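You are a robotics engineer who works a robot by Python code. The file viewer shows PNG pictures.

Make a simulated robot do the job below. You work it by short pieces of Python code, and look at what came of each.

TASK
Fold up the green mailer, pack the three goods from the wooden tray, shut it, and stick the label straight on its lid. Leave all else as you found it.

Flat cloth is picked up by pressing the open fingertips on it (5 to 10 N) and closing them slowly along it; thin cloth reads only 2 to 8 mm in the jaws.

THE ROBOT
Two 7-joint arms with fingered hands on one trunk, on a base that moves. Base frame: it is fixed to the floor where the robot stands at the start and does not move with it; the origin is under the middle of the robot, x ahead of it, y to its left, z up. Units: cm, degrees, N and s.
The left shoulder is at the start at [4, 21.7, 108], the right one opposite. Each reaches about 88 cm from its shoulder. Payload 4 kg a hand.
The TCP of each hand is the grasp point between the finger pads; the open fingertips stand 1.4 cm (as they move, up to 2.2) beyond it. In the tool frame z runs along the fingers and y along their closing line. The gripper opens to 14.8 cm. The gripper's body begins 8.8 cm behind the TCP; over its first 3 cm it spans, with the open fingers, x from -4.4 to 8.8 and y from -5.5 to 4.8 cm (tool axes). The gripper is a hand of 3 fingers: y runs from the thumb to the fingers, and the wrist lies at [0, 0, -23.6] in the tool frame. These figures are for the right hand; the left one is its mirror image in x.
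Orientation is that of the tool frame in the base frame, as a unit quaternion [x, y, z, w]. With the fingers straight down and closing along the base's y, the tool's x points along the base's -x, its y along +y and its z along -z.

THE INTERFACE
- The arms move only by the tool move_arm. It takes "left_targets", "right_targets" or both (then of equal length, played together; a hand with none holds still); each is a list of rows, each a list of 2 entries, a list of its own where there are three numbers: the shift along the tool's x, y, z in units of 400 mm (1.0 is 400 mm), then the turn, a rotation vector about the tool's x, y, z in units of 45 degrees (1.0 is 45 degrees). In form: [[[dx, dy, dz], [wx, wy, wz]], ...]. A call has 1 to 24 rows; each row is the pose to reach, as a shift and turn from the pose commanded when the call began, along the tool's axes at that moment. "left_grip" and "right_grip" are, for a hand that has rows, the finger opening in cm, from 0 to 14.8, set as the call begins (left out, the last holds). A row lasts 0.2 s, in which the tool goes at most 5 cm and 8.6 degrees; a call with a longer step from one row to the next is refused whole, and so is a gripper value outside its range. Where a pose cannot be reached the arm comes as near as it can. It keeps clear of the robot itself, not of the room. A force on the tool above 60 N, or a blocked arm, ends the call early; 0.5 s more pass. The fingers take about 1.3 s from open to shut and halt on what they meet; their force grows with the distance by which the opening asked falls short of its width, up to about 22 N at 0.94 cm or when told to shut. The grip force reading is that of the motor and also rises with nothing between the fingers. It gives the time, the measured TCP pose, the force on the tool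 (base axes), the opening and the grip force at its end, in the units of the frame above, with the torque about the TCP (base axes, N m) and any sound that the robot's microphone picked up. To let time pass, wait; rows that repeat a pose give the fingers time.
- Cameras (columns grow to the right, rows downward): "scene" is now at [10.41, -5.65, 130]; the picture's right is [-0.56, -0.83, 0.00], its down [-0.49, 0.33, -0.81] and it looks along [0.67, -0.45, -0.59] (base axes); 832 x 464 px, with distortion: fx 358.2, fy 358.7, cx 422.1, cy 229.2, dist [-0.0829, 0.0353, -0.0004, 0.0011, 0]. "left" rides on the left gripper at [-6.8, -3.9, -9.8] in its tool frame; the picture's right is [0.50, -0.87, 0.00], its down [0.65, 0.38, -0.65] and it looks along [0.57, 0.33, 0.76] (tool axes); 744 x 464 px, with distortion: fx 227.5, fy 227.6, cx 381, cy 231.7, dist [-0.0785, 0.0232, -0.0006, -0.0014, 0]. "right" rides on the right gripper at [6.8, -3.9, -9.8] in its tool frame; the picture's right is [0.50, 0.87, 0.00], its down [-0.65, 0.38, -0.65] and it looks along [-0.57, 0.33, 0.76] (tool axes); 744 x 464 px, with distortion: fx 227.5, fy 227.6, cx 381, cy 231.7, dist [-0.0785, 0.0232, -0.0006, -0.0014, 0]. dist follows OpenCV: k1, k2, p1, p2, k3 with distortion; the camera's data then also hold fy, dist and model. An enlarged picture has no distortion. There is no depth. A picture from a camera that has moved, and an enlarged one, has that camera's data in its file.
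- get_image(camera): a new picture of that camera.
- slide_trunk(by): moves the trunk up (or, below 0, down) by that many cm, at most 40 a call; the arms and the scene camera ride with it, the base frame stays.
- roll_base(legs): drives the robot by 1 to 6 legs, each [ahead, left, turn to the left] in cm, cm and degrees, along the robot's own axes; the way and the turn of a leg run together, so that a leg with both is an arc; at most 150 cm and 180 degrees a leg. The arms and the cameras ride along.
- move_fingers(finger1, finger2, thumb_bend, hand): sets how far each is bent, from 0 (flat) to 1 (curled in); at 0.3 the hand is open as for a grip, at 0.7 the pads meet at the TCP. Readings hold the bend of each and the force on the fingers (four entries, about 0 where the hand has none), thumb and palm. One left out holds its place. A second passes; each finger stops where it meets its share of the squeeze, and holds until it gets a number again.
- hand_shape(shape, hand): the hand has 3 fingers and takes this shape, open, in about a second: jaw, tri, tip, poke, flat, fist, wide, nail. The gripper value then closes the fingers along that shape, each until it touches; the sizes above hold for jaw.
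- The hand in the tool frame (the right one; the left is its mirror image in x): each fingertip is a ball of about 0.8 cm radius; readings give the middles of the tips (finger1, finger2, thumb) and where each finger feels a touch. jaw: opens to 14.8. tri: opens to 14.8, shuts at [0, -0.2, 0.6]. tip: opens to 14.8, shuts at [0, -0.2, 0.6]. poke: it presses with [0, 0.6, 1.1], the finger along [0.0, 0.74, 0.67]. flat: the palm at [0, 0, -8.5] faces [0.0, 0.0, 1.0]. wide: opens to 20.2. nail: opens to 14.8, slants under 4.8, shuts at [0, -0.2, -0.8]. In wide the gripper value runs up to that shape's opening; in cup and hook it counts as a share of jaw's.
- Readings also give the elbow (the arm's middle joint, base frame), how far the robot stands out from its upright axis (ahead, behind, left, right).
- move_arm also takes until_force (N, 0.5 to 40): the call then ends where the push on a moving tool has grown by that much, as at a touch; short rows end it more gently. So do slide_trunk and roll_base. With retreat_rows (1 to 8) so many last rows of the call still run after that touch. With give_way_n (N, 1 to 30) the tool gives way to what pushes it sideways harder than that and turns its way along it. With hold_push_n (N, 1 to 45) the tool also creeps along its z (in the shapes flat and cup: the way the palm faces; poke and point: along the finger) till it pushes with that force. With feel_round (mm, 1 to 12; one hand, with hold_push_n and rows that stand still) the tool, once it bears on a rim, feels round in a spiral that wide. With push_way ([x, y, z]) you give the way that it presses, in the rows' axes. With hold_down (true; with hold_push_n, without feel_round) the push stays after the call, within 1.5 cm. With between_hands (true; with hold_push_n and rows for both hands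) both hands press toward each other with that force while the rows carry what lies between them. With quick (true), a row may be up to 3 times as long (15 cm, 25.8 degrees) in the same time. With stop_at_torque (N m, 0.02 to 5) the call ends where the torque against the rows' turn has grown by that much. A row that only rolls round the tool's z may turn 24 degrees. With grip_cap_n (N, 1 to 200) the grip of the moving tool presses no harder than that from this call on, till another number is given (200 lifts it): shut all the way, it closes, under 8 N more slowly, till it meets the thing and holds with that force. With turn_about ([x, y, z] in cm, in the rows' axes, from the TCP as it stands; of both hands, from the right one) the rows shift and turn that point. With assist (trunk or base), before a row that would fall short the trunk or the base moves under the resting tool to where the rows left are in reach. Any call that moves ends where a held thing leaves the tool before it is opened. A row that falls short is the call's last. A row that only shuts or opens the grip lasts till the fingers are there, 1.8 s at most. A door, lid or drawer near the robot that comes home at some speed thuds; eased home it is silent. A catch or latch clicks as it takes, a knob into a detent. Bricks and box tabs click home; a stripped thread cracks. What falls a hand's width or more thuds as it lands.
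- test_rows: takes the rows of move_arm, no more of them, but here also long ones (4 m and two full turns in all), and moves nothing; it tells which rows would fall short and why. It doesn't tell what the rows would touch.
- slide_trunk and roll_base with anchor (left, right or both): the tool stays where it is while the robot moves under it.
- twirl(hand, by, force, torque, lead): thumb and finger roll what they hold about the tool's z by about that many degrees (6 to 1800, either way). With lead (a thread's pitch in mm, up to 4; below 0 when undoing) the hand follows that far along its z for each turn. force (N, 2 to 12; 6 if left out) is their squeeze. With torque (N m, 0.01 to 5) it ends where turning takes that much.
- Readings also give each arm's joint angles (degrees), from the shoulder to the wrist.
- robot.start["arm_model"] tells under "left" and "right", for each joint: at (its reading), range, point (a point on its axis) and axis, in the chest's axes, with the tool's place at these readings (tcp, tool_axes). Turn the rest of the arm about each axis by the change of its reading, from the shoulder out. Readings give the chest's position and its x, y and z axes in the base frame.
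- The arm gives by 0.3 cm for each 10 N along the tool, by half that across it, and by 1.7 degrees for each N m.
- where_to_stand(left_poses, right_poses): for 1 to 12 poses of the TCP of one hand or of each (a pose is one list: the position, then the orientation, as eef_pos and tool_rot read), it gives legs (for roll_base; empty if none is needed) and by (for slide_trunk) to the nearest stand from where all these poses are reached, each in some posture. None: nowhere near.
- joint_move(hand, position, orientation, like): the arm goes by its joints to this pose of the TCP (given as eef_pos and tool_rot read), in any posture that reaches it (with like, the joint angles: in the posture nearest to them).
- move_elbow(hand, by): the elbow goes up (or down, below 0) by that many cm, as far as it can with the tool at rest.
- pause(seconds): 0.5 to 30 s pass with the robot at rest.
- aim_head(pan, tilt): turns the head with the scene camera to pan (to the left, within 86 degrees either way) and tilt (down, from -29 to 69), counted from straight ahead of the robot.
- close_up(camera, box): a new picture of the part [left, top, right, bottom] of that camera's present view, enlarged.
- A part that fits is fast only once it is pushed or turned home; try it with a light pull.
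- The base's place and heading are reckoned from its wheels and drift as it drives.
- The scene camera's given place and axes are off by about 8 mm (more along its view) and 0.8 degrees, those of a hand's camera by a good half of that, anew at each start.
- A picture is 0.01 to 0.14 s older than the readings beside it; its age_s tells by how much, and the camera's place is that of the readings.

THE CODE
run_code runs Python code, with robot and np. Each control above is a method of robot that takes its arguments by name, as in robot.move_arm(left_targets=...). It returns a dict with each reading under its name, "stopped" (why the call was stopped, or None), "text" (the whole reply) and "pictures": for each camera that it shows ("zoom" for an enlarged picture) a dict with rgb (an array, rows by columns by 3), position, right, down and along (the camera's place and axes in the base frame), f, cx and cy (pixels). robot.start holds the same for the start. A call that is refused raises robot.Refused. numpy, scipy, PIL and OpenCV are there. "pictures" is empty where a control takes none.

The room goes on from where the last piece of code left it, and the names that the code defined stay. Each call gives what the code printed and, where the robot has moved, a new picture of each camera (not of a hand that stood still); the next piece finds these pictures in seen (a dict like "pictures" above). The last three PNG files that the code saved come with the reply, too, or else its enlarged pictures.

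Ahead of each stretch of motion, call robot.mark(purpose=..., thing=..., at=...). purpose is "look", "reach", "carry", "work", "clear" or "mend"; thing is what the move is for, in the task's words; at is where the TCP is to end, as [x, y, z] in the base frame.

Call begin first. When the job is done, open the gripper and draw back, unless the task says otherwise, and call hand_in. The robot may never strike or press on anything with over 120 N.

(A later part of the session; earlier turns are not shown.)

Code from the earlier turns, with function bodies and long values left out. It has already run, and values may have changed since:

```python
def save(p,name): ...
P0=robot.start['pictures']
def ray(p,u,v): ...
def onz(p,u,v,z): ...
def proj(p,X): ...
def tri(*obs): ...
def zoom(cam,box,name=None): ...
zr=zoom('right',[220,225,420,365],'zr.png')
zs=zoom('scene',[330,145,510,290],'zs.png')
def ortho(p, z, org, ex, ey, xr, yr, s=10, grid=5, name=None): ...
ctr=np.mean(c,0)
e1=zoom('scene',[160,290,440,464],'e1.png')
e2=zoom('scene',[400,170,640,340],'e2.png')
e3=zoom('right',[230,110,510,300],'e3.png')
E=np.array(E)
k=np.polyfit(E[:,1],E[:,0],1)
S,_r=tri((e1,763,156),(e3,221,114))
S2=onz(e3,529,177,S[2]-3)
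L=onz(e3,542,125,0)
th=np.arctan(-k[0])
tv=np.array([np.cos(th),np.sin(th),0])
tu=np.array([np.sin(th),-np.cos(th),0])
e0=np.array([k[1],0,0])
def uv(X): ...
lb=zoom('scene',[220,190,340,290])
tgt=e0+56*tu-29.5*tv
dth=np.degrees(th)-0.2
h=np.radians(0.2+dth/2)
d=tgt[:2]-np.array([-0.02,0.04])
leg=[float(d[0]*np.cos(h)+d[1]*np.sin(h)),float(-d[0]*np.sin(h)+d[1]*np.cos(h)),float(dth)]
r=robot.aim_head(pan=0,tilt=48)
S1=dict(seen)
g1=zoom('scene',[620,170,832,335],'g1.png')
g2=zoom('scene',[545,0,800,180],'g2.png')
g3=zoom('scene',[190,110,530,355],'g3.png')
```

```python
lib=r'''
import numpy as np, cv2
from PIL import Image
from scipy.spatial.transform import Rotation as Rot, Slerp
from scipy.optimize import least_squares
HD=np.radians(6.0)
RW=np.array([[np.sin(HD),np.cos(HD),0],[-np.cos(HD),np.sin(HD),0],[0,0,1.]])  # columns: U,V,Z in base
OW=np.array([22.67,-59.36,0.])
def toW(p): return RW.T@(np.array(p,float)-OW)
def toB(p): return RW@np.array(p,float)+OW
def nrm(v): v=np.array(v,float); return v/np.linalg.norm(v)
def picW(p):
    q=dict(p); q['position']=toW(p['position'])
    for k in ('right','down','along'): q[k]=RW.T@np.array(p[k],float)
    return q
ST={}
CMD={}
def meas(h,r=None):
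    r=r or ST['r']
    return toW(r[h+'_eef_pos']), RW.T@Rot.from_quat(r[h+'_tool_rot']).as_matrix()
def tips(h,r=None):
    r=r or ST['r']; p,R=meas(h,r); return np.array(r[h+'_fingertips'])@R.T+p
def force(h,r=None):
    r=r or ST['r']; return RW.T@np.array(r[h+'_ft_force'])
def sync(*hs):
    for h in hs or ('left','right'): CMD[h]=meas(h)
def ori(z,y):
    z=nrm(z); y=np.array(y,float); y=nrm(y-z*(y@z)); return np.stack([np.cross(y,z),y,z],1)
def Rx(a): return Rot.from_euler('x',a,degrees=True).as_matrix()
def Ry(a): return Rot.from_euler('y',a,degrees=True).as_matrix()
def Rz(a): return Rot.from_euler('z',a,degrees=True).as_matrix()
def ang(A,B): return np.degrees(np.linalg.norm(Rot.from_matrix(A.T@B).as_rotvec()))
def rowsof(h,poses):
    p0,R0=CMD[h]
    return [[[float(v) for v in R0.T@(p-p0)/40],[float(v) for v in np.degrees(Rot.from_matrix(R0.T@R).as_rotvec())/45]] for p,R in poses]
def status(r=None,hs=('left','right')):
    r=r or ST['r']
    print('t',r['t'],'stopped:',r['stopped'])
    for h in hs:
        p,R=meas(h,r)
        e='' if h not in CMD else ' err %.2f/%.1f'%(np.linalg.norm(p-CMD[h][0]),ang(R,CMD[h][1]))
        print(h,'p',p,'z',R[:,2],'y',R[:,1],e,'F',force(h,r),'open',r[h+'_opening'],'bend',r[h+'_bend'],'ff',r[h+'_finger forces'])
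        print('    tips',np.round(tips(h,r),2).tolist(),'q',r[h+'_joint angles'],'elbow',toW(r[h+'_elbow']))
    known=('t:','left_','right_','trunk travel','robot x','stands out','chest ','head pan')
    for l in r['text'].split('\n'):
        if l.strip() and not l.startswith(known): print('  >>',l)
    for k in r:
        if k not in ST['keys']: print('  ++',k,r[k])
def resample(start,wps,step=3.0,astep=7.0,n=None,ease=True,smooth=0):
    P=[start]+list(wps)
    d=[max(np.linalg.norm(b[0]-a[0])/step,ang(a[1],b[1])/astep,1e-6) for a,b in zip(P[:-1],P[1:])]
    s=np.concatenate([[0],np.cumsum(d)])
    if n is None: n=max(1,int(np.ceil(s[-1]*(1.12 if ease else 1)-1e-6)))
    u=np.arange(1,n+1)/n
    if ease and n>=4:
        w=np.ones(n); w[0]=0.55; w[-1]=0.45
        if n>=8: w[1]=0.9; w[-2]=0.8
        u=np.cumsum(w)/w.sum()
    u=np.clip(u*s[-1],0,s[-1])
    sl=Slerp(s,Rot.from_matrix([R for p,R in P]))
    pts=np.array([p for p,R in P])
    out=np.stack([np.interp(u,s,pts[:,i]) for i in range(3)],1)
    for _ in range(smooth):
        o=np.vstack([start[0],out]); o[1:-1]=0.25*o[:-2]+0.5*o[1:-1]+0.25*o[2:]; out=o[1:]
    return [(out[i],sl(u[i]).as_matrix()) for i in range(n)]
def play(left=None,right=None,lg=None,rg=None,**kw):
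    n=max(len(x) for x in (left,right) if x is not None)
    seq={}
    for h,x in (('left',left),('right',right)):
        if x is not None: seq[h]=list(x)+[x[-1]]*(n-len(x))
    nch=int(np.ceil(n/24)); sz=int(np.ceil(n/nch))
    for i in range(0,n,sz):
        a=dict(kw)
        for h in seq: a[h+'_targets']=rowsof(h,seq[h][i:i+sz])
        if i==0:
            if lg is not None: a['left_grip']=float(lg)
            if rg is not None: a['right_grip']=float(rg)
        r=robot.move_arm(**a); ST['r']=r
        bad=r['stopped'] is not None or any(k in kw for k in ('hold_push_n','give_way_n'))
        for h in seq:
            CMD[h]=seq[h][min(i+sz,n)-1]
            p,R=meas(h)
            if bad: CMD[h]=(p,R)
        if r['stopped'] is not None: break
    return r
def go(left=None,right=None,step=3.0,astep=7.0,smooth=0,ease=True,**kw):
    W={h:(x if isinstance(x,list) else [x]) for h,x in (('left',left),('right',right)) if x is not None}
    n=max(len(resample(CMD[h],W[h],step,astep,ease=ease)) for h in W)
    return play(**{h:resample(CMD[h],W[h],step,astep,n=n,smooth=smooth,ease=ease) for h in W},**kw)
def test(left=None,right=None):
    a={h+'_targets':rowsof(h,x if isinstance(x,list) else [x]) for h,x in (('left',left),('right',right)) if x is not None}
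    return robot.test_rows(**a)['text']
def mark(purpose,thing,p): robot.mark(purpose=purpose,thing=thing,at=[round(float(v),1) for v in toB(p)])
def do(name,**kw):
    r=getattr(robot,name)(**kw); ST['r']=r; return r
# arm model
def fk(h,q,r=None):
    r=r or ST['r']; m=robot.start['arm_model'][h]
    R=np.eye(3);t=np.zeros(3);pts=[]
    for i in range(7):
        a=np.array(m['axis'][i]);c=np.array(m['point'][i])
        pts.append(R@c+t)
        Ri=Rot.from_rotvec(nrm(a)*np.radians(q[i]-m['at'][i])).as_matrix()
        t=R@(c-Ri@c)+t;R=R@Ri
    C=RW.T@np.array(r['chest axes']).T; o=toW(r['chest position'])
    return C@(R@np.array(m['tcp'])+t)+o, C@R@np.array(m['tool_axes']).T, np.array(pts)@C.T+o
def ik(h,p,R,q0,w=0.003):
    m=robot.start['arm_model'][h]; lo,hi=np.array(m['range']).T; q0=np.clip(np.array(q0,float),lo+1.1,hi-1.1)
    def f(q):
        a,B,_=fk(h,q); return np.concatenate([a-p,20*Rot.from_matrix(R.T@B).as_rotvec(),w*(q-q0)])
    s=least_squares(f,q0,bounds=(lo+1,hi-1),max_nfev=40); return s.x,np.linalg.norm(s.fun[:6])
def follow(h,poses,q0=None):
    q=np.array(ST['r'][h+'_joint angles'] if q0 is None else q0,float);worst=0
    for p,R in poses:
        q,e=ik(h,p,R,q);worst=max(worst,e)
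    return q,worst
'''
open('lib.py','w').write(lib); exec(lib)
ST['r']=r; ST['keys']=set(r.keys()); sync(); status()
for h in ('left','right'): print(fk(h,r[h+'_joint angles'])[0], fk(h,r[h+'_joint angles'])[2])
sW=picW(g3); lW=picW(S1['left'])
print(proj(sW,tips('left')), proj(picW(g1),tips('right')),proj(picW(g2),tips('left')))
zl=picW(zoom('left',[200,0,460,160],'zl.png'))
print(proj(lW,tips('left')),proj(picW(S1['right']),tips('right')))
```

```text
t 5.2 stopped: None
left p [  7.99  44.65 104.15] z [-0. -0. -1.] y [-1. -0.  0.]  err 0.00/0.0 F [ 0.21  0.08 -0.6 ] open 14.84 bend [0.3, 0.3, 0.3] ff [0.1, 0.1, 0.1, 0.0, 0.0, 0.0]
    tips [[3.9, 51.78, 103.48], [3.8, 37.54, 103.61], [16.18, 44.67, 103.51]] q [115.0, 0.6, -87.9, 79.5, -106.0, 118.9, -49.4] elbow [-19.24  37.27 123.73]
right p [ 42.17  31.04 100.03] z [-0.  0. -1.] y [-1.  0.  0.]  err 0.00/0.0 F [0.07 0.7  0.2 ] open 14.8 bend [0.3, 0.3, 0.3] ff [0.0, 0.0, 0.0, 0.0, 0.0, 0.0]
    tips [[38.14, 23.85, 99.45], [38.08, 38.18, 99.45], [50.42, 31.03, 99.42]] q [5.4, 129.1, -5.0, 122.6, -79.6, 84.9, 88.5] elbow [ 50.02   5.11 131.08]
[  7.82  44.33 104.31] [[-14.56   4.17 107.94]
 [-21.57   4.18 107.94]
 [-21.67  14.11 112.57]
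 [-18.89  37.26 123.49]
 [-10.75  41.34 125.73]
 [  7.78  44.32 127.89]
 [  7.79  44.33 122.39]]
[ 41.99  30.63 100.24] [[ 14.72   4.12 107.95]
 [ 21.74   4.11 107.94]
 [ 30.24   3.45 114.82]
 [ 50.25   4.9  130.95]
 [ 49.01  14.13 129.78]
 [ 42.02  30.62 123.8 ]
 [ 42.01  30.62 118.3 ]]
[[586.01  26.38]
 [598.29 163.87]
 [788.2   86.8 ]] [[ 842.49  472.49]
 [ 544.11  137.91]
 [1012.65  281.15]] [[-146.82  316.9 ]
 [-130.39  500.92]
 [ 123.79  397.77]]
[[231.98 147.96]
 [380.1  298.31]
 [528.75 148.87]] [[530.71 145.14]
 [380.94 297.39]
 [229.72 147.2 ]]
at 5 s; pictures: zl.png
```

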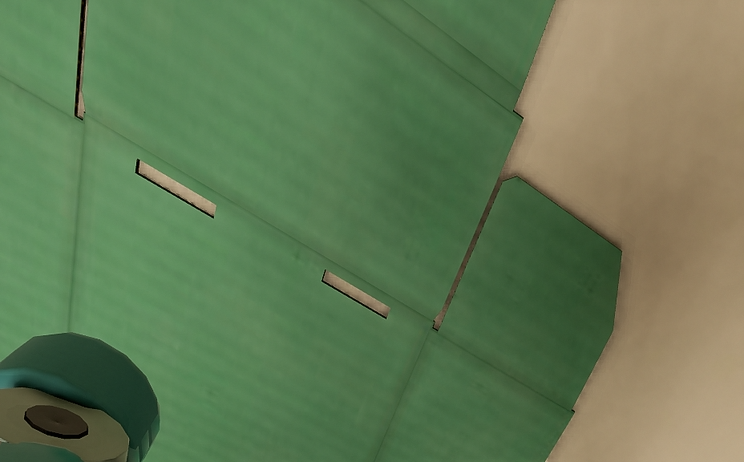

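```python
pp={'slotRB':((525,166),(175,188)),'slotRF':((563,212),(356,294)),'cRF':((591,233),(436,327)),'cRB':((516,145),(80,117)),'earRF':((681,248),(621,251)),'wallRF':((634,292),(573,411))}
for k,(a,b) in pp.items(): print(k,*tri((sW,*a),(zl,*b)))
for z in (84.4,):
    sl=[onz(sW,*q,z) for q in [(347,308),(319,250),(525,166),(563,212)]]
    print(np.array(sl)); print(np.mean(sl,0), np.linalg.norm(sl[3]-sl[0]),np.linalg.norm(sl[2]-sl[1]),np.linalg.norm(sl[1]-sl[0]),np.linalg.norm(sl[2]-sl[3]))
    dx=sl[3]-sl[0]+sl[2]-sl[1]; print(np.degrees(np.arctan2(dx[1],dx[0])))
    print(onz(sW,10,453,z-.3),onz(sW,820,450,z-.3))
    print('disp',onz(sW,130,246,z-.3),onz(sW,165,161,z-.3))
s0=picW(S1['scene'])
print('plate',tri((s0,325,364),(lW,488,288)),tri((s0,325,364),(lW,395,310)),tri((s0,498,364),(lW,488,288)))
```

```text
slotRB [-0.33 56.71 85.26] [0.41, 0.41]
slotRF [ 3.26 50.56 85.4 ] [0.53, 0.53]
cRF [ 5.55 47.9  85.68] [0.46, 0.46]
cRB [-1.38 59.67 85.43] [0.25, 0.25]
earRF [13.3  46.45 85.51] [0.59, 0.59]
wallRF [ 8.85 41.81 85.47] [0.63, 0.63]
[[-14.98  41.24  84.4 ]
 [-18.59  47.35  84.4 ]
 [ -0.7   57.97  84.4 ]
 [  2.85  51.78  84.4 ]]
[-7.86 49.58 84.4 ] 20.713255047006 20.813847527317886 7.097063015818788 7.129194035673606
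30.647685819746705
[-36.13  29.44  84.1 ] [19.99 29.47 84.1 ]
disp [-35.56  48.12  84.1 ] [-36.66  59.18  84.1 ]
plate (array([ 2.39, 22.6 , 99.41]), [9.75, 9.75]) (array([-5.47, 22.37, 95.99]), [3.09, 3.09]) (array([ 9.5 , 23.23, 96.36]), [2.36, 2.36])
at 5 s; pictures: none, as the robot has not moved
```

```python
BX={'c':np.array([-7.5,49.6,84.4]),'a':30.6}
def B(x,y,z=0): return BX['c']+Rz(BX['a'])@np.array([x,y,z],float)
def Bd(x,y,z=0): return Rz(BX['a'])@np.array([x,y,z],float)
def inB(p): return (np.array(p)-BX['c'])@Rz(BX['a'])
FA={'right':{0:30,1:150,2:270},'left':{0:150,1:30,2:270}}
def hookori(h,f,o,tilt,roll=0):
    # finger f stands toward o (horizontal); wrist leans toward o by tilt; roll about the inward horizontal
    o=nrm(o);Zv=np.array([0,0,1.]);t=np.radians(tilt)
    z=-Zv*np.cos(t)-o*np.sin(t); d=o*np.cos(t)-Zv*np.sin(t)
    a=np.radians(FA[h][f]); e=np.cross(z,d)
    x=d*np.cos(a)-e*np.sin(a); y=d*np.sin(a)+e*np.cos(a)
    return Rot.from_rotvec(-o*np.radians(roll)).as_matrix()@np.stack([x,y,z],1)
RL=ori([0,0,-1],Bd(0,-1)); pL=B(-4.5,2,6)
RR=hookori('right',0,Bd(0,-1),25); pR=B(6.5,-14.5,6)
print(RR,pR)
for h,p,R in (('left',pL,RL),('right',pR,RR)):
    q,e=follow(h,resample(CMD[h],[(p,R)])); print(h,q,e,fk(h,q)[2][[3,5]])
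print(test(left=resample(CMD['left'],[(pL,RL)],n=20),right=resample(CMD['right'],[(pR,RR)],n=20)))
for zz in (92,96,100): print(zz,[onz(s0,*q,zz)[:2].round(1).tolist() for q in [(222,455),(248,405),(284,375),(325,364),(498,364),(545,376),(580,410),(606,455)]])
```

```text
[[ 0.83 -0.51 -0.22]
 [-0.42 -0.83  0.36]
 [-0.37 -0.21 -0.91]] [ 5.48 40.43 90.4 ]
left [  92.05   30.22  -81.77  100.67 -128.85  122.47   59.2 ] 0.00041223530310494387 [[-37.33  37.23 109.56]
 [-12.38  49.02 113.97]]
right [ -65.    146.     69.52  138.21 -126.03   70.42  119.11] 1.8768627849681243 [[ 39.88  33.38 120.45]
 [ 13.3   32.3  111.9 ]]
right hand would fall short: row 19, 20 (row 19: joint 1, 2 at its end (1 is at the shoulder); short by 1.9 cm and 3.0 degrees; another posture of the arm reaches the last pose; with assist the robot looks for a place from which the rows are in reach)
left fingertips at the last pose, as now bent (base frame): [[62.5, -38.6, 89.9], [71.0, -50.0, 89.9], [76.6, -36.9, 89.9]]
right fingertips at the last pose, as now bent (base frame): [[57.5, -64.8, 86.5], [62.2, -52.4, 91.7], [70.6, -63.8, 91.7]]
92 [[-17.6, 16.6], [-16.5, 20.9], [-13.7, 23.8], [-9.7, 25.0], [8.0, 25.0], [12.6, 23.7], [15.3, 20.4], [16.6, 16.6]]
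96 [[-15.6, 16.0], [-14.7, 19.8], [-12.1, 22.4], [-8.6, 23.5], [7.2, 23.5], [11.3, 22.3], [13.6, 19.4], [14.8, 16.0]]
100 [[-13.6, 15.4], [-12.8, 18.7], [-10.6, 21.0], [-7.5, 21.9], [6.3, 21.9], [9.9, 20.9], [12.0, 18.3], [13.0, 15.4]]
at 5 s; pictures: scene
```

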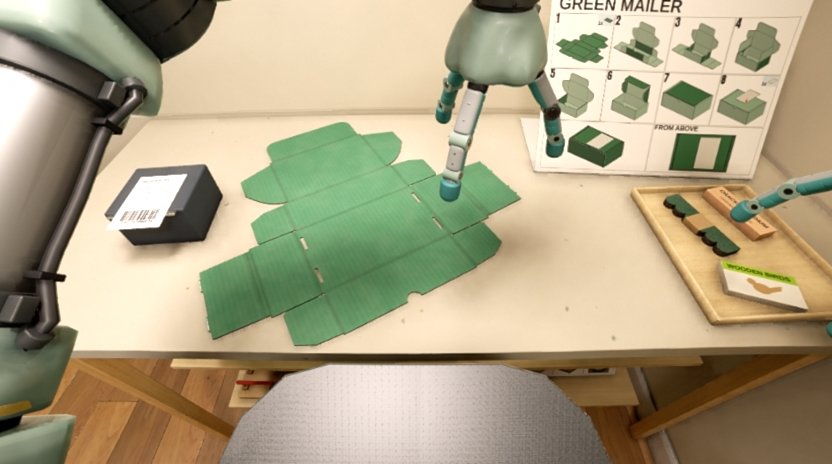

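```python
def postures(h,p,R,n=60,seed=0):
    rng=np.random.default_rng(seed);m=robot.start['arm_model'][h];lo,hi=np.array(m['range']).T;out=[]
    for i in range(n):
        q,e=ik(h,p,R,rng.uniform(lo,hi),w=1e-4)
        if e<0.05:
            el=fk(h,q)[2][3]; out.append((np.min(np.minimum(q-lo,hi-q)[[0,1,2,4,5,6]]),q,el))
    out.sort(key=lambda t:-t[0]); return out
RR=hookori('right',0,Bd(0,-1),22)
for mg,q,el in postures('right',pR,RR)[:25]: print(round(mg),q.round(),el.round())
```

```text
36 [ 107.   30. -100.  135. -128.   87.  112.] [ 37.  36. 117.]
35 [  79.   27.  -67.  135.  120. -129.   -3.] [ 36.  38. 103.]
33 [ 119.   26. -114.  135. -121.   70.  122.] [ 36.  34. 123.]
33 [ 119.   26. -114.  135.   98.  -70.  -20.] [ 36.  34. 123.]
31 [  98.   30.  -90.  135. -133.   99.  105.] [ 38.  37. 113.]
29 [  76.   26.  -64.  135.  124. -135.   -0.] [ 35.  38. 101.]
28 [ 123.   25. -119.  135.   96.  -64.  -21.] [ 35.  34. 125.]
27 [  76.   25.  -63.  135.  124. -137.    0.] [ 35.  38. 101.]
27 [  76.   25.  -63.  135.  124. -137.    0.] [ 35.  38. 101.]
20 [  72.   24.  -59.  135.  129. -144.    5.] [34. 37. 99.]
18 [ 131.   19. -129.  135. -115.   50.  132.] [ 32.  32. 130.]
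17 [  84.   28.  -73.  135. -147.  121.   90.] [ 37.  37. 105.]
17 [  83.   28.  -72.  135. -147.  121.   90.] [ 37.  37. 105.]
4 [  68.   21.  -53.  135.  141. -160.   16.] [33. 37. 96.]
3 [  74.   25.  -61.  135. -161.  140.   75.] [ 35.  37. 100.]
at 5 s; pictures: none, as the robot has not moved
```

```python
pL=B(-4.5,2,4.4)
mark('reach','green mailer',B(-4.5,2,2))
r=go(left=[(B(-3,2,11),Rz(-20)@RL),(pL,RL)],lg=7.0,astep=8,smooth=2)
status(hs=['left'])
r=play(left=[(pL-[0,0,0.4*i],RL) for i in range(1,11)],until_force=4)
status(hs=['left'])
qa=np.array(r['right_joint angles']);qb=np.array([107,30,-100,135,-128,87,112.])
for s in np.linspace(0,1,9):
    p,R,pts=fk('right',qa+(qb-qa)*s);print(p,R[:,2],pts[3])
```

```text
t 9.9 stopped: None
left p [-12.47  49.06  88.88] z [ 0.  0. -1.] y [ 0.5  -0.86  0.  ]  err 0.12/0.3 F [-0.08  0.21 -0.5 ] open 6.9 bend [0.51, 0.51, 0.51] ff [0.0, 0.0, 0.0, 0.0, 0.1, 0.1]
    tips [[-14.65, 45.35, 88.26], [-8.18, 49.07, 88.29], [-14.64, 52.78, 88.28]] q [90.2, 30.9, -82.2, 102.3, -129.5, 120.6, 60.7] elbow [-37.86  36.89 108.86]
  >> left joints allow a turn about the tool's z of: [240.0, -130.0]
  ++ left joints allow a turn about the tool's z of [240.0, -130.0]
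t 11.8 stopped: stopped in row 7 (left hand): the force on the tool changed by as much as was asked; the commanded pose now lies on the row's line, as far along as the tool got
left p [-12.4   48.87  86.8 ] z [ 0. -0. -1.] y [ 0.5  -0.86  0.  ]  err 0.00/0.0 F [-1.51 -0.04  1.9 ] open 6.94 bend [0.51, 0.51, 0.51] ff [0.1, 1.1, 0.1, 0.0, 0.0, 0.1]
    tips [[-14.61, 45.07, 86.24], [-8.11, 48.88, 86.21], [-14.57, 52.59, 86.19]] q [87.8, 31.1, -82.7, 102.9, -130.6, 118.6, 61.9] elbow [-38.04  37.04 107.59]
  >> left joints allow a turn about the tool's z of: [240.0, -130.0]
  >> stopped in row 7 (left hand): the force on the tool changed by as much as was asked; the commanded pose now lies on the row's line, as far along as the tool got
  ++ left_touch [None, [3.77, 2.12, 1.51], None]
  ++ left joints allow a turn about the tool's z of [240.0, -130.0]
  ++ stopped in row 7 (left hand) the force on the tool changed by as much as was asked; the commanded pose now lies on the row's line, as far along as the tool got
[ 41.86  30.67 100.47] [-0.  0. -1.] [ 50.19   5.02 131.41]
[42.76 29.92 96.37] [-0.14  0.07 -0.99] [ 54.63   2.06 124.18]
[40.29 31.05 91.98] [-0.27  0.12 -0.95] [ 57.31   2.54 116.37]
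[35.08 33.56 88.74] [-0.38  0.13 -0.91] [ 58.11   6.33 109.55]
[28.15 36.4  87.34] [-0.45  0.12 -0.89] [ 57.01  12.64 105.07]
[20.7  38.58 87.55] [-0.46  0.11 -0.88] [ 54.14  20.17 103.78]
[13.91 39.7  88.64] [-0.41  0.13 -0.9 ] [ 49.69  27.43 105.87]
[ 8.68 40.08 89.87] [-0.32  0.2  -0.93] [ 43.97  33.02 110.87]
[ 5.56 40.54 91.02] [-0.19  0.33 -0.93] [ 37.29  35.91 117.79]
at 12 s; pictures: scene, left
```

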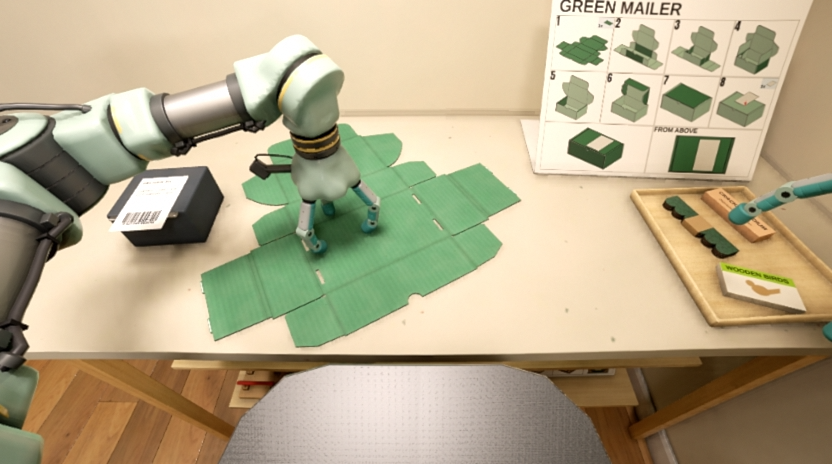

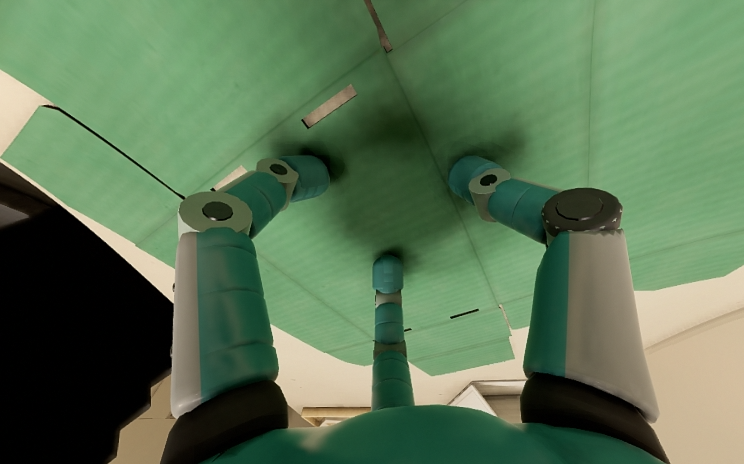

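```python
ST['keys']|={'left joints allow a turn about the tool\'s z of','right joints allow a turn about the tool\'s z of'}
S2={k:picW(v) for k,v in seen.items()}
c1=picW(zoom('scene',[270,170,430,300],'c1.png'))
c2=picW(zoom('left',[170,0,430,200],'c2.png'))
c3=picW(zoom('left',[330,240,530,380],'c3.png'))
```

```text
at 12 s; pictures: c1.png, c2.png, c3.png
```

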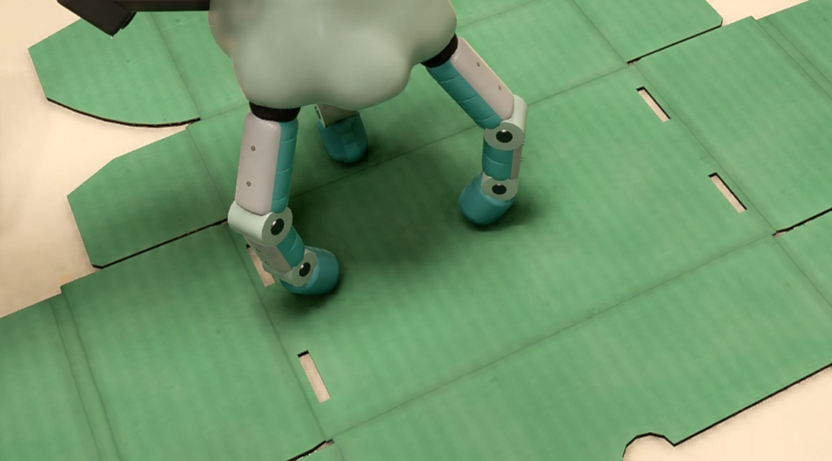

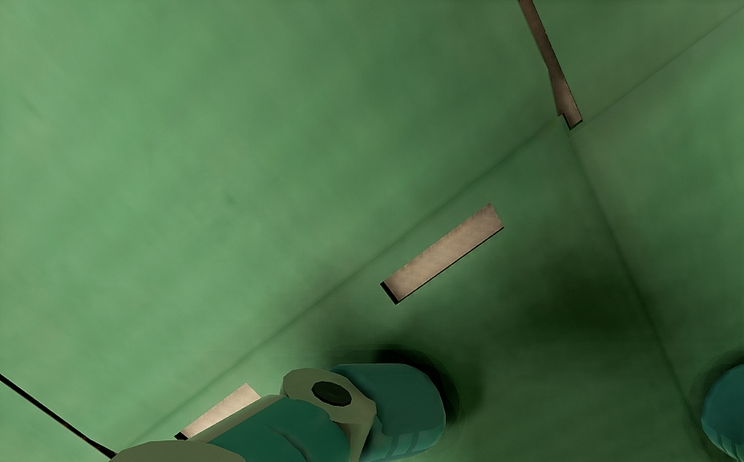

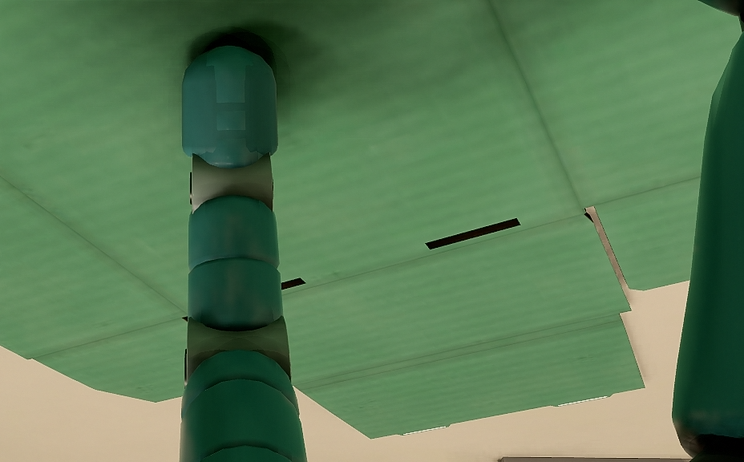

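```python
CAL={'scene':np.zeros(6),'left':np.zeros(6),'right':np.zeros(6)}
def corr(p,cam,e=None):
    e=CAL[cam] if e is None else e
    M=np.stack([p['right'],p['down'],p['along']],1); q=dict(p)
    q['position']=p['position']+M@e[:3]; M2=M@Rot.from_rotvec(np.radians(e[3:])).as_matrix()
    q['right'],q['down'],q['along']=M2.T; return q
def feat(d,n):
    sx={'L':-1,'R':1}[n[-2]];sy={'F':-1,'B':1}[n[-1]];k=n[:-2]
    x,y={'slot':(d[0],d[1]),'side':(d[2],d[3]),'inner':(d[4],d[5]),'ear':(d[6],d[7])}[k];return np.array([sx*x,sy*y,0])
OBS=[(c1,'scene',1,{'slotLF':(313.7,376.8),'slotRB':(653,104),'slotRF':(728,192.5),'sideLB':(62,286),'sideRB':(752,16),'earLB':(67,197)}),
(c2,'left',1,{'slotLB':(443,254)}),
(c3,'left',1,{'slotRB':(473,234),'innerRB':(645,388),'innerRF':(371,438),'sideRB':(631,311)}),
(S2['left'],'left',1,{'earLF':(1,158),'sideLF':(51,104)}),
(zl,'left',1,{'slotRB':(175,188),'slotRF':(356,294),'sideRF':(523,118),'earRF':(621,251)}),
(sW,'scene',1,{'slotLF':(347,308),'slotLB':(319,250),'slotRB':(525,166),'slotRF':(563,212),'innerLF':(142,429),'innerLB':(119,305),'innerRB':(642,100),'innerRF':(716,168),'sideLF':(256,386),'sideLB':(216,261),'sideRF':(657,204),'earRF':(681,248),'earLB':(219,214)}),
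(picW(zs),'scene',0,{'slotLF':(424,263),'slotLB':(328,243),'slotRB':(426,109),'slotRF':(508,124),'innerLF':(373,429),'innerLB':(183,381),'innerRB':(456,30),'innerRF':(583,48),'earLF':(522,351)}),
(picW(zr),'right',0,{'slotLF':(336,183),'slotLB':(373,249),'innerLF':(605,131),'innerLB':(620,254),'earLF':(410,65),'sideLF':(463,135)})]
PTS=[(c1,'scene',tips('left')[i],q,4) for i,q in enumerate([(320,272),(481,206),(349,146)])]
def res(x,show=False):
    e={'scene':x[0:6],'left':x[6:12],'right':x[12:18]};d=x[18:26];out=[]
    for p,cam,st,o in OBS:
        b=x[26:29] if st else x[29:32];q=corr(p,cam,e[cam])
        for n,uvv in o.items():
            X=np.array([b[0],b[1],85.3])+Rz(b[2])@feat(d,n);rr=(proj(q,X)[0]-uvv)
            if show:print(cam,n,rr)
            out+=list(rr/(1.0+p['f']/800))
    for p,cam,X,uvv,sg in PTS:
        rr=proj(corr(p,cam,e[cam]),X)[0]-uvv
        if show:print('pt',rr)
        out+=list(rr/sg)
    out+=list(e['scene']/[.6,.6,1,.6,.6,.6])
    for k in('left','right'):out+=list(e[k]/[.35,.35,.55,.35,.35,.35])
    out+=list((x[26:29]-x[29:32])/[1.5,1.5,1])
    return np.array(out)
x0=np.r_[np.zeros(18),10.45,3.6,18.6,6.95,26.7,6.25,17.3,12.4,-7.5,49.6,30.6,-7.5,49.6,30.6]
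s=least_squares(res,x0,loss='soft_l1');x=s.x;res(x,True);print(x[:6],x[6:12],x[12:18],x[18:26],x[26:],sep='\n')
```

```text
scene slotLF [-1.28  1.09]
scene slotRB [ 1.45 -0.67]
scene slotRF [1.68 0.62]
scene sideLB [ 2.65 -2.53]
scene sideRB [-2.83  0.83]
scene earLB [-3.24 -0.73]
left slotLB [0.64 7.1 ]
left slotRB [-0.56 -0.59]
left innerRB [-0.05  1.23]
left innerRF [ 0.39 -0.51]
left sideRB [ 0.   -0.82]
left earLF [19.59  0.41]
left sideLF [-37.  -34.7]
left slotRB [ 1.22 -0.06]
left slotRF [ 0.63 -0.58]
left sideRF [-5.92  8.54]
left earRF [ 0.45 -3.26]
scene slotLF [-0.7   0.57]
scene slotLB [-0.7  -0.84]
scene slotRB [ 0.13 -0.36]
scene slotRF [1.34 0.26]
scene innerLF [0.55 0.82]
scene innerLB [-0.27  0.04]
scene innerRB [-1.57  0.53]
scene innerRF [ 0.08 -0.16]
scene sideLF [3.07 0.02]
scene sideLB [ 1.11 -1.44]
scene sideRF [-1.54 -0.97]
scene earRF [ 2.19 -0.88]
scene earLB [-2.2   0.23]
scene slotLF [0.37 1.07]
scene slotLB [-1.08  0.74]
scene slotRB [-0.08  0.28]
scene slotRF [ 0.87 -0.68]
scene innerLF [ 0.46 -1.31]
scene innerLB [-0.83 -1.79]
scene innerRB [ 0.19 -0.27]
scene innerRF [0.03 0.49]
scene earLF [0.5  1.81]
right slotLF [ 0.67 -0.94]
right slotLB [0.79 0.26]
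right innerLF [0.12 1.49]
right innerLB [1.29 0.2 ]
right earLF [-0.42 -0.04]
right sideLF [-5.65 -0.32]
pt [0.13 0.37]
pt [-4.86  2.58]
pt [1.92 5.67]
[ 1.07  0.02 -1.13 -0.16 -0.32 -0.15]
[-0.03  0.38 -0.14  0.82 -0.4   0.15]
[-0.03  0.37 -0.3  -0.2   0.24 -0.04]
[10.39  3.61 18.26  6.92 26.22  6.15 17.09 12.39]
[-7.08 48.52 30.59 -7.75 48.24 30.81]
at 12 s; pictures: none, as the robot has not moved
```

```python
OBS=[o for o in OBS if o[0] is not S2['left']]
s=least_squares(res,x,loss='soft_l1');x=s.x;print(x[:6],x[6:12],x[12:18],x[18:26],x[26:],sep='\n')
CAL={'scene':x[0:6].copy(),'left':x[6:12].copy(),'right':x[12:18].copy()}
BX={'c':np.array([x[26],x[27],85.3]),'a':x[28]}
def cz(cam,box,name=None): return corr(picW(zoom(cam,box,name)),cam)
def cp(cam): return corr(picW(robot.get_image(camera=cam)['pictures'][cam]),cam)
_=ortho(corr(sW,'scene'),85.3,BX['c'],Bd(1,0),Bd(0,1),(-29,29),(-17,37),s=18,grid=5,name='o2.png')
_=ortho(corr(zl,'left'),85.3,BX['c'],Bd(1,0),Bd(0,1),(7,22),(-16,10),s=40,grid=1,name='o3.png')
```

```text
[ 0.68  0.12 -0.87 -0.25 -0.08  0.05]
[-0.35  0.21  0.37  0.33 -0.12  0.4 ]
[ 0.18  0.47 -0.22 -0.06  0.32  0.02]
[10.23  3.54 18.29  6.8  26.03  6.08 16.81 12.21]
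[-7.16 48.29 30.25 -8.06 47.86 30.53]
at 12 s; pictures: o2.png, o3.png
```

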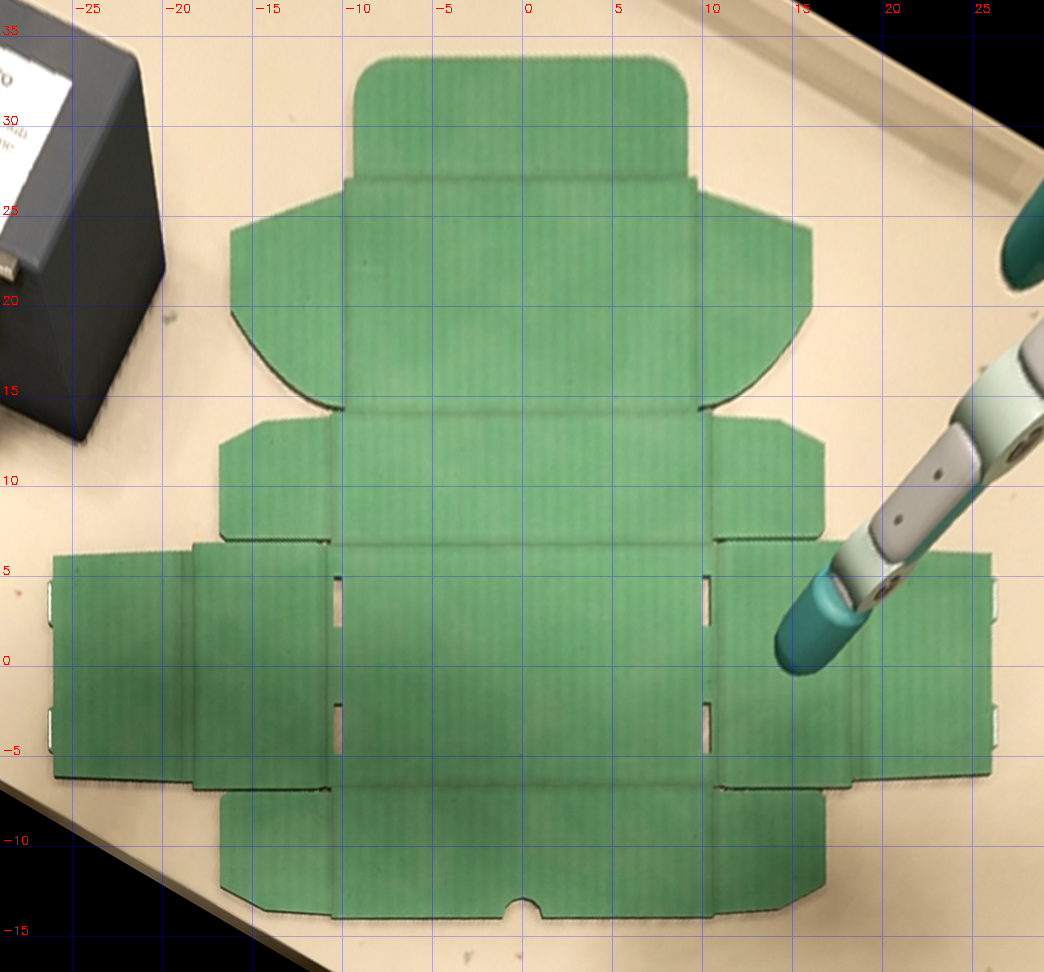

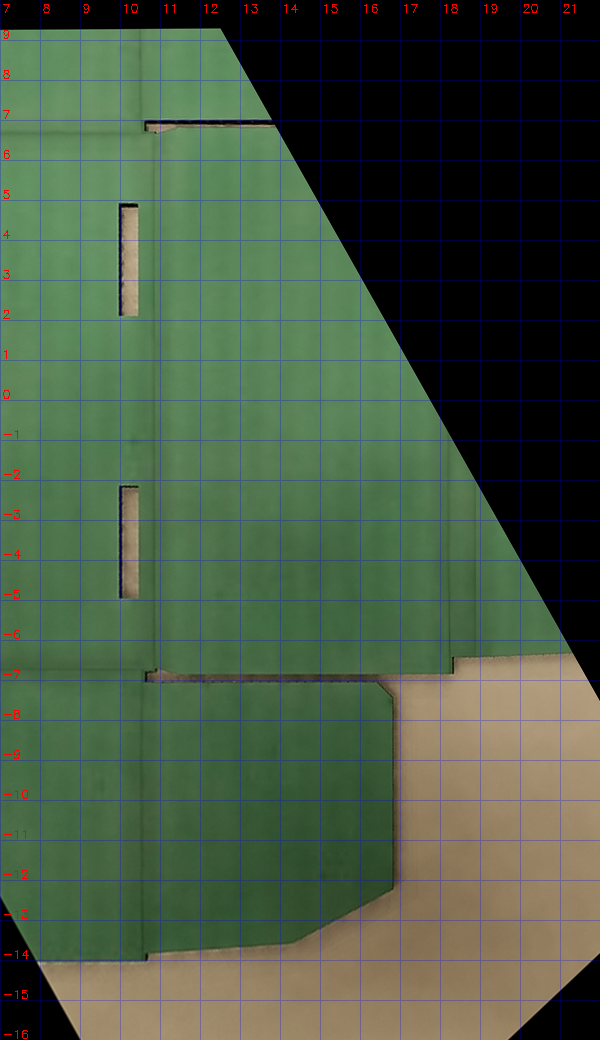

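```python
RR=hookori('right',0,Bd(0,-1),22)
pH=B(6.5,-14.5,13.5)
q,e=ik('right',pH,RR,[107,30,-100,135,-128,87,112]);print(q,e,fk('right',q)[2][3])
qa=np.array(ST['r']['right_joint angles'])
zmin=99
for s_ in np.linspace(0,1,21):
    p,R,pts=fk('right',qa+(q-qa)*s_); tp=np.array(ST['r']['right_fingertips'])@R.T+p; zmin=min(zmin,tp[:,2].min())
print('lowest tip',zmin)
assert zmin>89.5 and e<0.05
def jmove(h,p,R,like=None):
    a=dict(hand=h,position=[float(v) for v in toB(p)],orientation=[float(v) for v in Rot.from_matrix(RW@R).as_quat()])
    if like is not None:a['like']=[float(v) for v in like]
    r=do('joint_move',**a);CMD[h]=(p,R) if r['stopped'] is None else meas(h);return r
mark('reach','front wall of the green mailer',B(6.5,-14.5,4.5))
do('hand_shape',shape='nail',hand='right');status(hs=['right'])
jmove('right',pH,RR,q);status()
r=go(right=(B(6.5,-14.5,4.5),RR),left=(CMD['left'][0]-[0,0,0.25],RL),rg=4.4,step=1.8);status()
print(r['right_fingertips'])
```

```text
[ 115.5    31.28  -91.92  133.54 -114.66   91.37  106.8 ] 0.000725416674714508 [ 37.97  33.72 122.63]
lowest tip 87.90222599765066
Traceback (most recent call last):
  File "code19", line 10, in <module>
    assert zmin>89.5 and e<0.05
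           ^^^^^^^^^^^^^^^^^^^^
AssertionError
at 12 s; pictures: none, as the robot has not moved
```

```python
pH=B(6.5,-14.5,17)
q,e=ik('right',pH,RR,[107,30,-100,135,-128,87,112]);print(q,e,fk('right',q)[2][3])
zmin=99
for s_ in np.linspace(0,1,21):
    p,R,pts=fk('right',qa+(q-qa)*s_); tp=np.array(ST['r']['right_fingertips'])@R.T+p; zmin=min(zmin,tp[:,2].min())
print('lowest tip',zmin)
assert zmin>89 and e<0.05
def jmove(h,p,R,like=None):
    a=dict(hand=h,position=[float(v) for v in toB(p)],orientation=[float(v) for v in Rot.from_matrix(RW@R).as_quat()])
    if like is not None:a['like']=[float(v) for v in like]
    r=do('joint_move',**a);CMD[h]=(p,R) if r['stopped'] is None else meas(h);return r
mark('reach','front wall of the green mailer',B(6.5,-14.5,4.5))
do('hand_shape',shape='nail',hand='right');status(hs=['right'])
jmove('right',pH,RR,q);status()
r=go(right=(B(6.5,-14.5,4.5),RR),left=(CMD['left'][0]-[0,0,0.25],RL),rg=4.4,step=1.8);status()
print(r['right_fingertips'])
```

```text
[ 118.84   31.52  -88.92  130.38 -109.69   93.89  102.44] 0.0010580998646639423 [ 38.11  32.72 124.43]
lowest tip 89.56076868882522
t 12.7 stopped: None
right p [ 42.16  31.03 100.03] z [-0.  0. -1.] y [-1.  0.  0.]  err 0.01/0.0 F [-0.9   0.09 -0.9 ] open 14.8 bend [0.3, 0.3, 0.3] ff [0.0, 0.0, 0.0, 0.1, 0.0, 0.0]
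    tips [[38.14, 23.84, 99.45], [38.08, 38.17, 99.45], [50.42, 31.02, 99.42]] q [5.3, 128.7, -5.4, 122.9, -80.0, 84.3, 88.9] elbow [ 50.12   4.92 131.14]
  ++ left_touch [None, [3.81, 2.1, 1.49], None]
Traceback (most recent call last):
  File "code20", line 15, in <module>
    jmove('right',pH,RR,q);status()
    ~~~~~^^^^^^^^^^^^^^^^^
  File "code20", line 12, in jmove
    r=do('joint_move',**a);CMD[h]=(p,R) if r['stopped'] is None else meas(h);return r
Refused: it found no way there; nothing moved
at 13 s; pictures: scene
```

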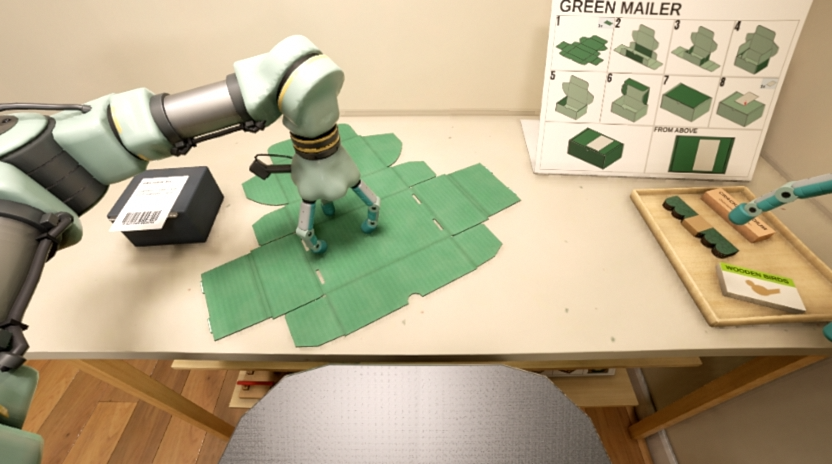

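```python
qa=np.array(ST['r']['right_joint angles'])
def sag(q):
    P=np.array([fk('right',qa+(q-qa)*s_)[0] for s_ in np.linspace(0,1,15)])
    return min(P[0,2],P[-1,2])-P[:,2].min(), P[:,2].min()
for pt in [B(6.5,-14.5,17),B(9,-15,20),B(14,-18,18),B(20,-20,17),B(20,-20,21)]:
    for seed in ([90,30,-75,135,-140,110,100],[107,30,-100,135,-128,87,112],[125,30,-115,135,-110,70,112]):
        q,e=ik('right',pt,RR,seed);print(pt.round(),q.round(),round(e,2),np.round(sag(q),1),fk('right',q)[2][3].round())
```

```text
[  6.  39. 102.] [ 103.   29.  -69.  130. -125.  119.   92.] 0.0 [ 7.6 92.9] [ 37.  36. 117.]
[  6.  39. 102.] [ 119.   32.  -89.  130. -110.   94.  102.] 0.0 [ 6.6 93.9] [ 38.  33. 124.]
[  6.  39. 102.] [ 133.   30. -106.  130.  -98.   74.  107.] 0.0 [ 6.  94.5] [ 37.  29. 131.]
[  8.  40. 105.] [ 106.   33.  -67.  127. -122.  120.   86.] 0.0 [ 6.  94.5] [ 39.  35. 118.]
[  8.  40. 105.] [ 122.   36.  -88.  127. -106.   96.   94.] 0.0 [ 5.2 95.3] [ 40.  31. 125.]
[  8.  40. 105.] [ 136.   34. -106.  127.  -94.   78.   97.] 0.0 [ 5.  95.5] [ 40.  27. 131.]
[ 14.  40. 103.] [ 103.   44.  -67.  132. -121.  118.   80.] 0.0 [ 6.  94.5] [ 45.  31. 116.]
[ 14.  40. 103.] [ 121.   46.  -91.  132. -107.   95.   88.] 0.0 [ 5.7 94.8] [ 46.  28. 123.]
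[ 14.  40. 103.] [ 137.   44. -111.  132.  -96.   78.   91.] 0.0 [ 5.6 94.9] [ 45.  24. 128.]
[ 20.  41. 102.] [ 100.   55.  -67.  130. -120.  116.   69.] 0.0 [ 5.7 94.8] [ 50.  27. 114.]
[ 20.  41. 102.] [ 121.   57.  -94.  130. -107.   96.   76.] 0.0 [ 5.9 94.6] [ 50.  24. 120.]
[ 20.  41. 102.] [ 138.   54. -116.  130.  -98.   80.   79.] 0.0 [ 6.2 94.3] [ 50.  21. 125.]
[ 20.  41. 106.] [ 106.   53.  -66.  126. -117.  120.   65.] 0.0 [ 4.  96.5] [ 49.  27. 116.]
[ 20.  41. 106.] [ 125.   55.  -91.  126. -104.  101.   72.] 0.0 [ 4.2 96.2] [ 50.  23. 122.]
[ 20.  41. 106.] [ 141.   53. -112.  126.  -94.   86.   74.] 0.0 [ 4.6 95.9] [ 49.  20. 127.]
at 13 s; pictures: none, as the robot has not moved
```

```python
pH=B(20,-20,21)
q,e=ik('right',pH,RR,[106,53,-66,126,-117,120,65])
jmove('right',pH,RR,q);status(hs=['right'])
tg=(B(6.5,-14.5,4.5),RR)
t=test(right=resample(CMD['right'],[tg]));print(t)
assert 'fall short' not in t.split('\n')[0] or 'no row' in t
r=go(right=tg,left=(CMD['left'][0]-[0,0,0.25],RL),rg=4.4,step=2.8);status()
print(r['right_fingertips'])
```

```text
t 17.7 stopped: None
right p [ 20.17  40.98 106.25] z [-0.19  0.32 -0.93] y [-0.52 -0.84 -0.19]  err 0.12/0.1 F [ 0.63  0.24 -0.4 ] open 14.8 bend [0.3, 0.3, 0.3] ff [0.0, 0.1, 0.1, 0.0, 0.0, 0.0]
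    tips [[24.01, 34.62, 102.61], [11.99, 40.9, 107.24], [24.33, 48.07, 107.27]] q [105.1, 52.6, -64.7, 127.0, -118.1, 122.0, 65.8] elbow [ 49.07  27.15 116.32]
every row is in reach
right fingertips at the last pose, as now bent (base frame): [[56.1, -65.4, 86.2], [61.1, -52.9, 90.8], [69.5, -64.4, 90.8]]
t 20.9 stopped: None
left p [-12.64  48.85  86.71] z [ 0.01 -0.   -1.  ] y [ 0.51 -0.86  0.01]  err 0.29/0.6 F [0.03 0.3  4.6 ] open 6.89 bend [0.51, 0.51, 0.51] ff [1.1, 4.5, 0.0, 0.1, 0.0, 0.0]
    tips [[-14.75, 45.18, 86.13], [-8.31, 48.82, 86.16], [-14.85, 52.54, 86.08]] q [88.7, 31.0, -82.4, 102.5, -130.2, 119.3, 61.9] elbow [-37.92  36.97 107.48]
right p [ 5.86 39.04 89.84] z [-0.19  0.32 -0.93] y [-0.52 -0.84 -0.19]  err 0.11/0.1 F [-0.01 -1.   -0.1 ] open 4.27 bend [0.62, 0.62, 0.51] ff [0.0, 0.0, 0.0, 0.0, 0.1, 0.0]
    tips [[7.42, 36.41, 89.5], [3.16, 38.68, 91.08], [7.53, 41.31, 91.18]] q [88.8, 29.4, -78.4, 138.9, -142.4, 114.8, 99.3] elbow [ 37.08  37.22 107.81]
  >> left joints allow a turn about the tool's z of: [240.0, -130.0]
  >> right joints allow a turn about the tool's z of: [90.0, -330.0]
  ++ left_touch [[-3.82, 2.0, 1.5], [3.78, 2.03, 1.61], None]
[[2.58, 1.46, -0.83], [-2.5, 1.46, -0.76], [-0.04, -3.01, -0.82]]
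at 21 s; pictures: scene, right
```

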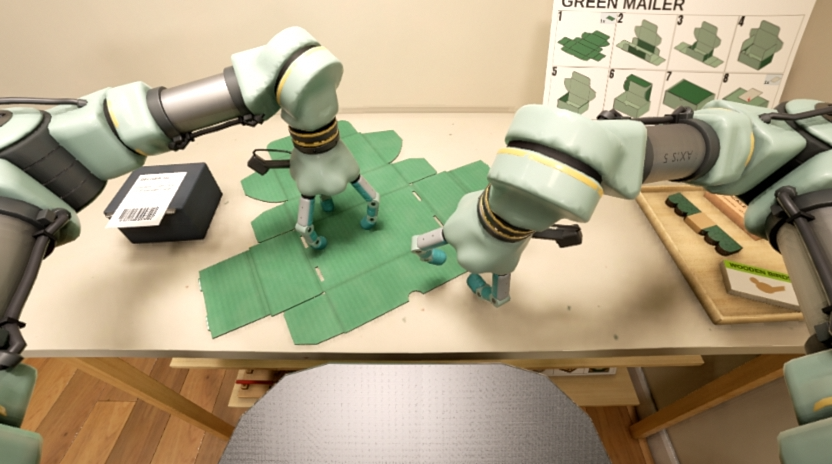

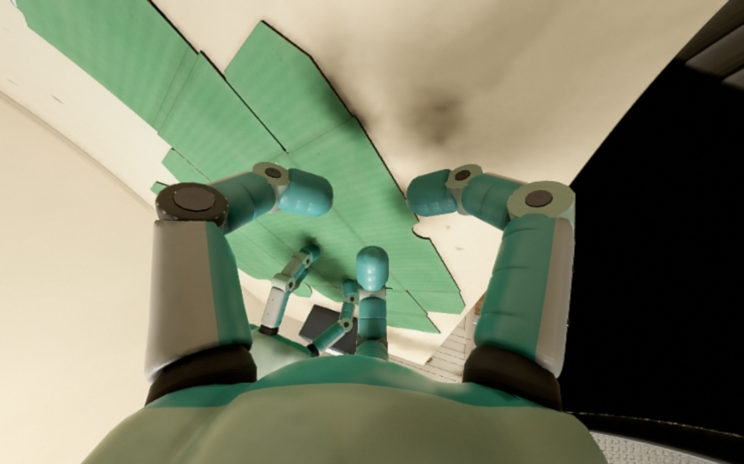

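```python
n1=cz('right',[390,140,590,260],'n1.png')
n2=cz('right',[150,140,350,260],'n2.png')
n3=cz('scene',[405,225,525,315],'n3.png')
```

```text
at 21 s; pictures: n1.png, n2.png, n3.png
```

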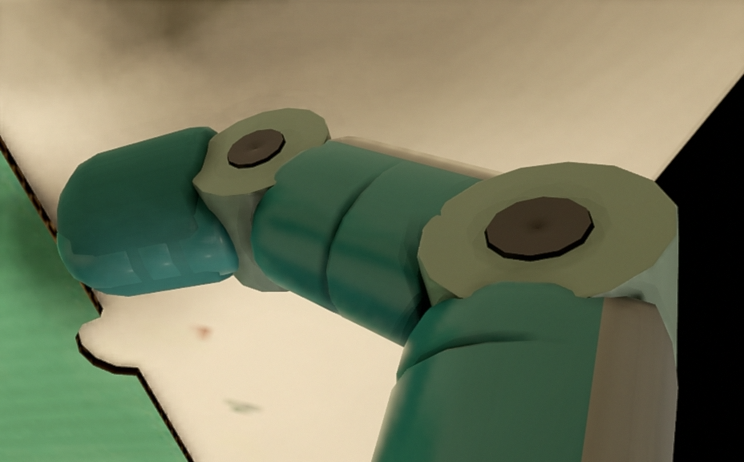

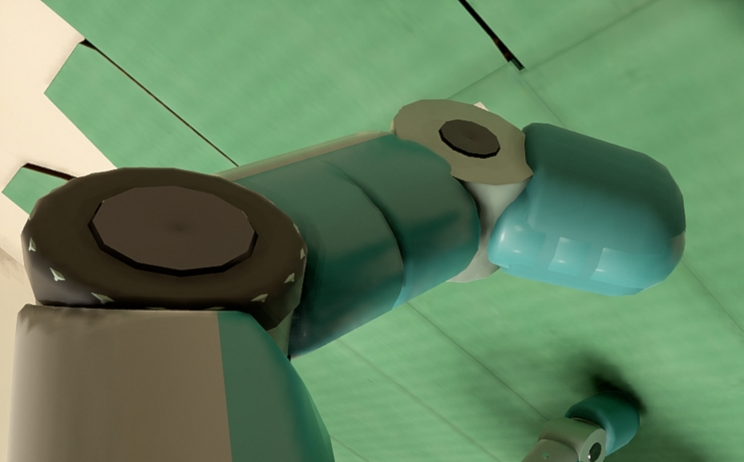

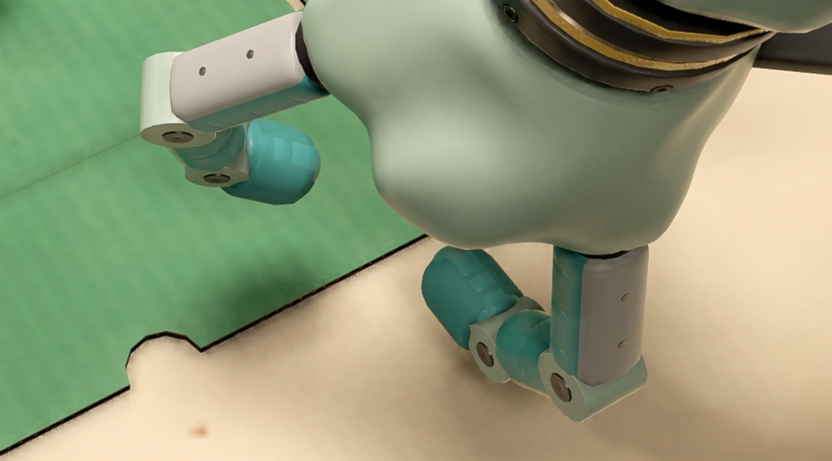

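```python
def fingerpt(pic,h,f,u,v,side,r=None):
    p,R=meas(h,r);o,d=ray(pic,u,v);o=R.T@(o-p);d=R.T@d
    a=np.radians(FA[h][f]);er=np.array([np.cos(a),np.sin(a),0]);en=np.array([-np.sin(a),np.cos(a),0])
    s_=np.sign(o@en)*side;X=o+d*(s_-o@en)/(d@en);return np.array([X@er,X[2]])
for side in (0.8,1.0):
    print('side',side)
    print(' f1 PIP',fingerpt(n1,'right',0,539,227,side+.1),'DIP',fingerpt(n1,'right',0,256,146,side))
    print(' th PIP',fingerpt(n2,'right',2,174,226,side+.1),'DIP',fingerpt(n2,'right',2,470,137,side))
    print(' scene f1 PIP',fingerpt(n3,'right',0,560,387,side+.1),'DIP',fingerpt(n3,'right',0,484,353,side))
    print(' scene f2 PIP',fingerpt(n3,'right',1,177,136,side+.1),'DIP',fingerpt(n3,'right',1,217,178,side))
    print(' left jaw7 f2 PIP',fingerpt(c1 if 0 else corr(c1,'scene'),'left',1,504,136,side+.1),'DIP',fingerpt(corr(c1,'scene'),'left',1,499,189,side))
    pr=corr(picW(S1['right']),'right')
print('tip end f1',fingerpt(n1,'right',0,56,230,0),'th',fingerpt(n2,'right',2,686,230,0))
print('base f1',fingerpt(n3,'right',0,600,252,0),'f2',fingerpt(n3,'right',1,312,55,0))
```

```text
side 0.8
 f1 PIP [ 6.55 -4.32] DIP [ 4.96 -1.01]
 th PIP [ 6.8  -4.49] DIP [ 5.48 -1.29]
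 scene f1 PIP [ 6.55 -4.76] DIP [ 5.01 -1.65]
 scene f2 PIP [ 6.55 -4.8 ] DIP [ 4.97 -1.62]
 left jaw7 f2 PIP [ 6.36 -4.75] DIP [ 5.76 -1.35]
side 1.0
 f1 PIP [ 6.47 -4.53] DIP [ 4.93 -1.33]
 th PIP [ 6.69 -4.68] DIP [ 5.42 -1.59]
 scene f1 PIP [ 6.54 -5.2 ] DIP [ 5.02 -2.12]
 scene f2 PIP [ 6.65 -5.37] DIP [ 5.09 -2.23]
 left jaw7 f2 PIP [ 6.39 -4.95] DIP [ 5.79 -1.57]
tip end f1 [1.93 0.53] th [2.57 0.02]
base f1 [ 4.45 -8.1 ] f2 [ 4.23 -8.3 ]
at 21 s; pictures: none, as the robot has not moved
```

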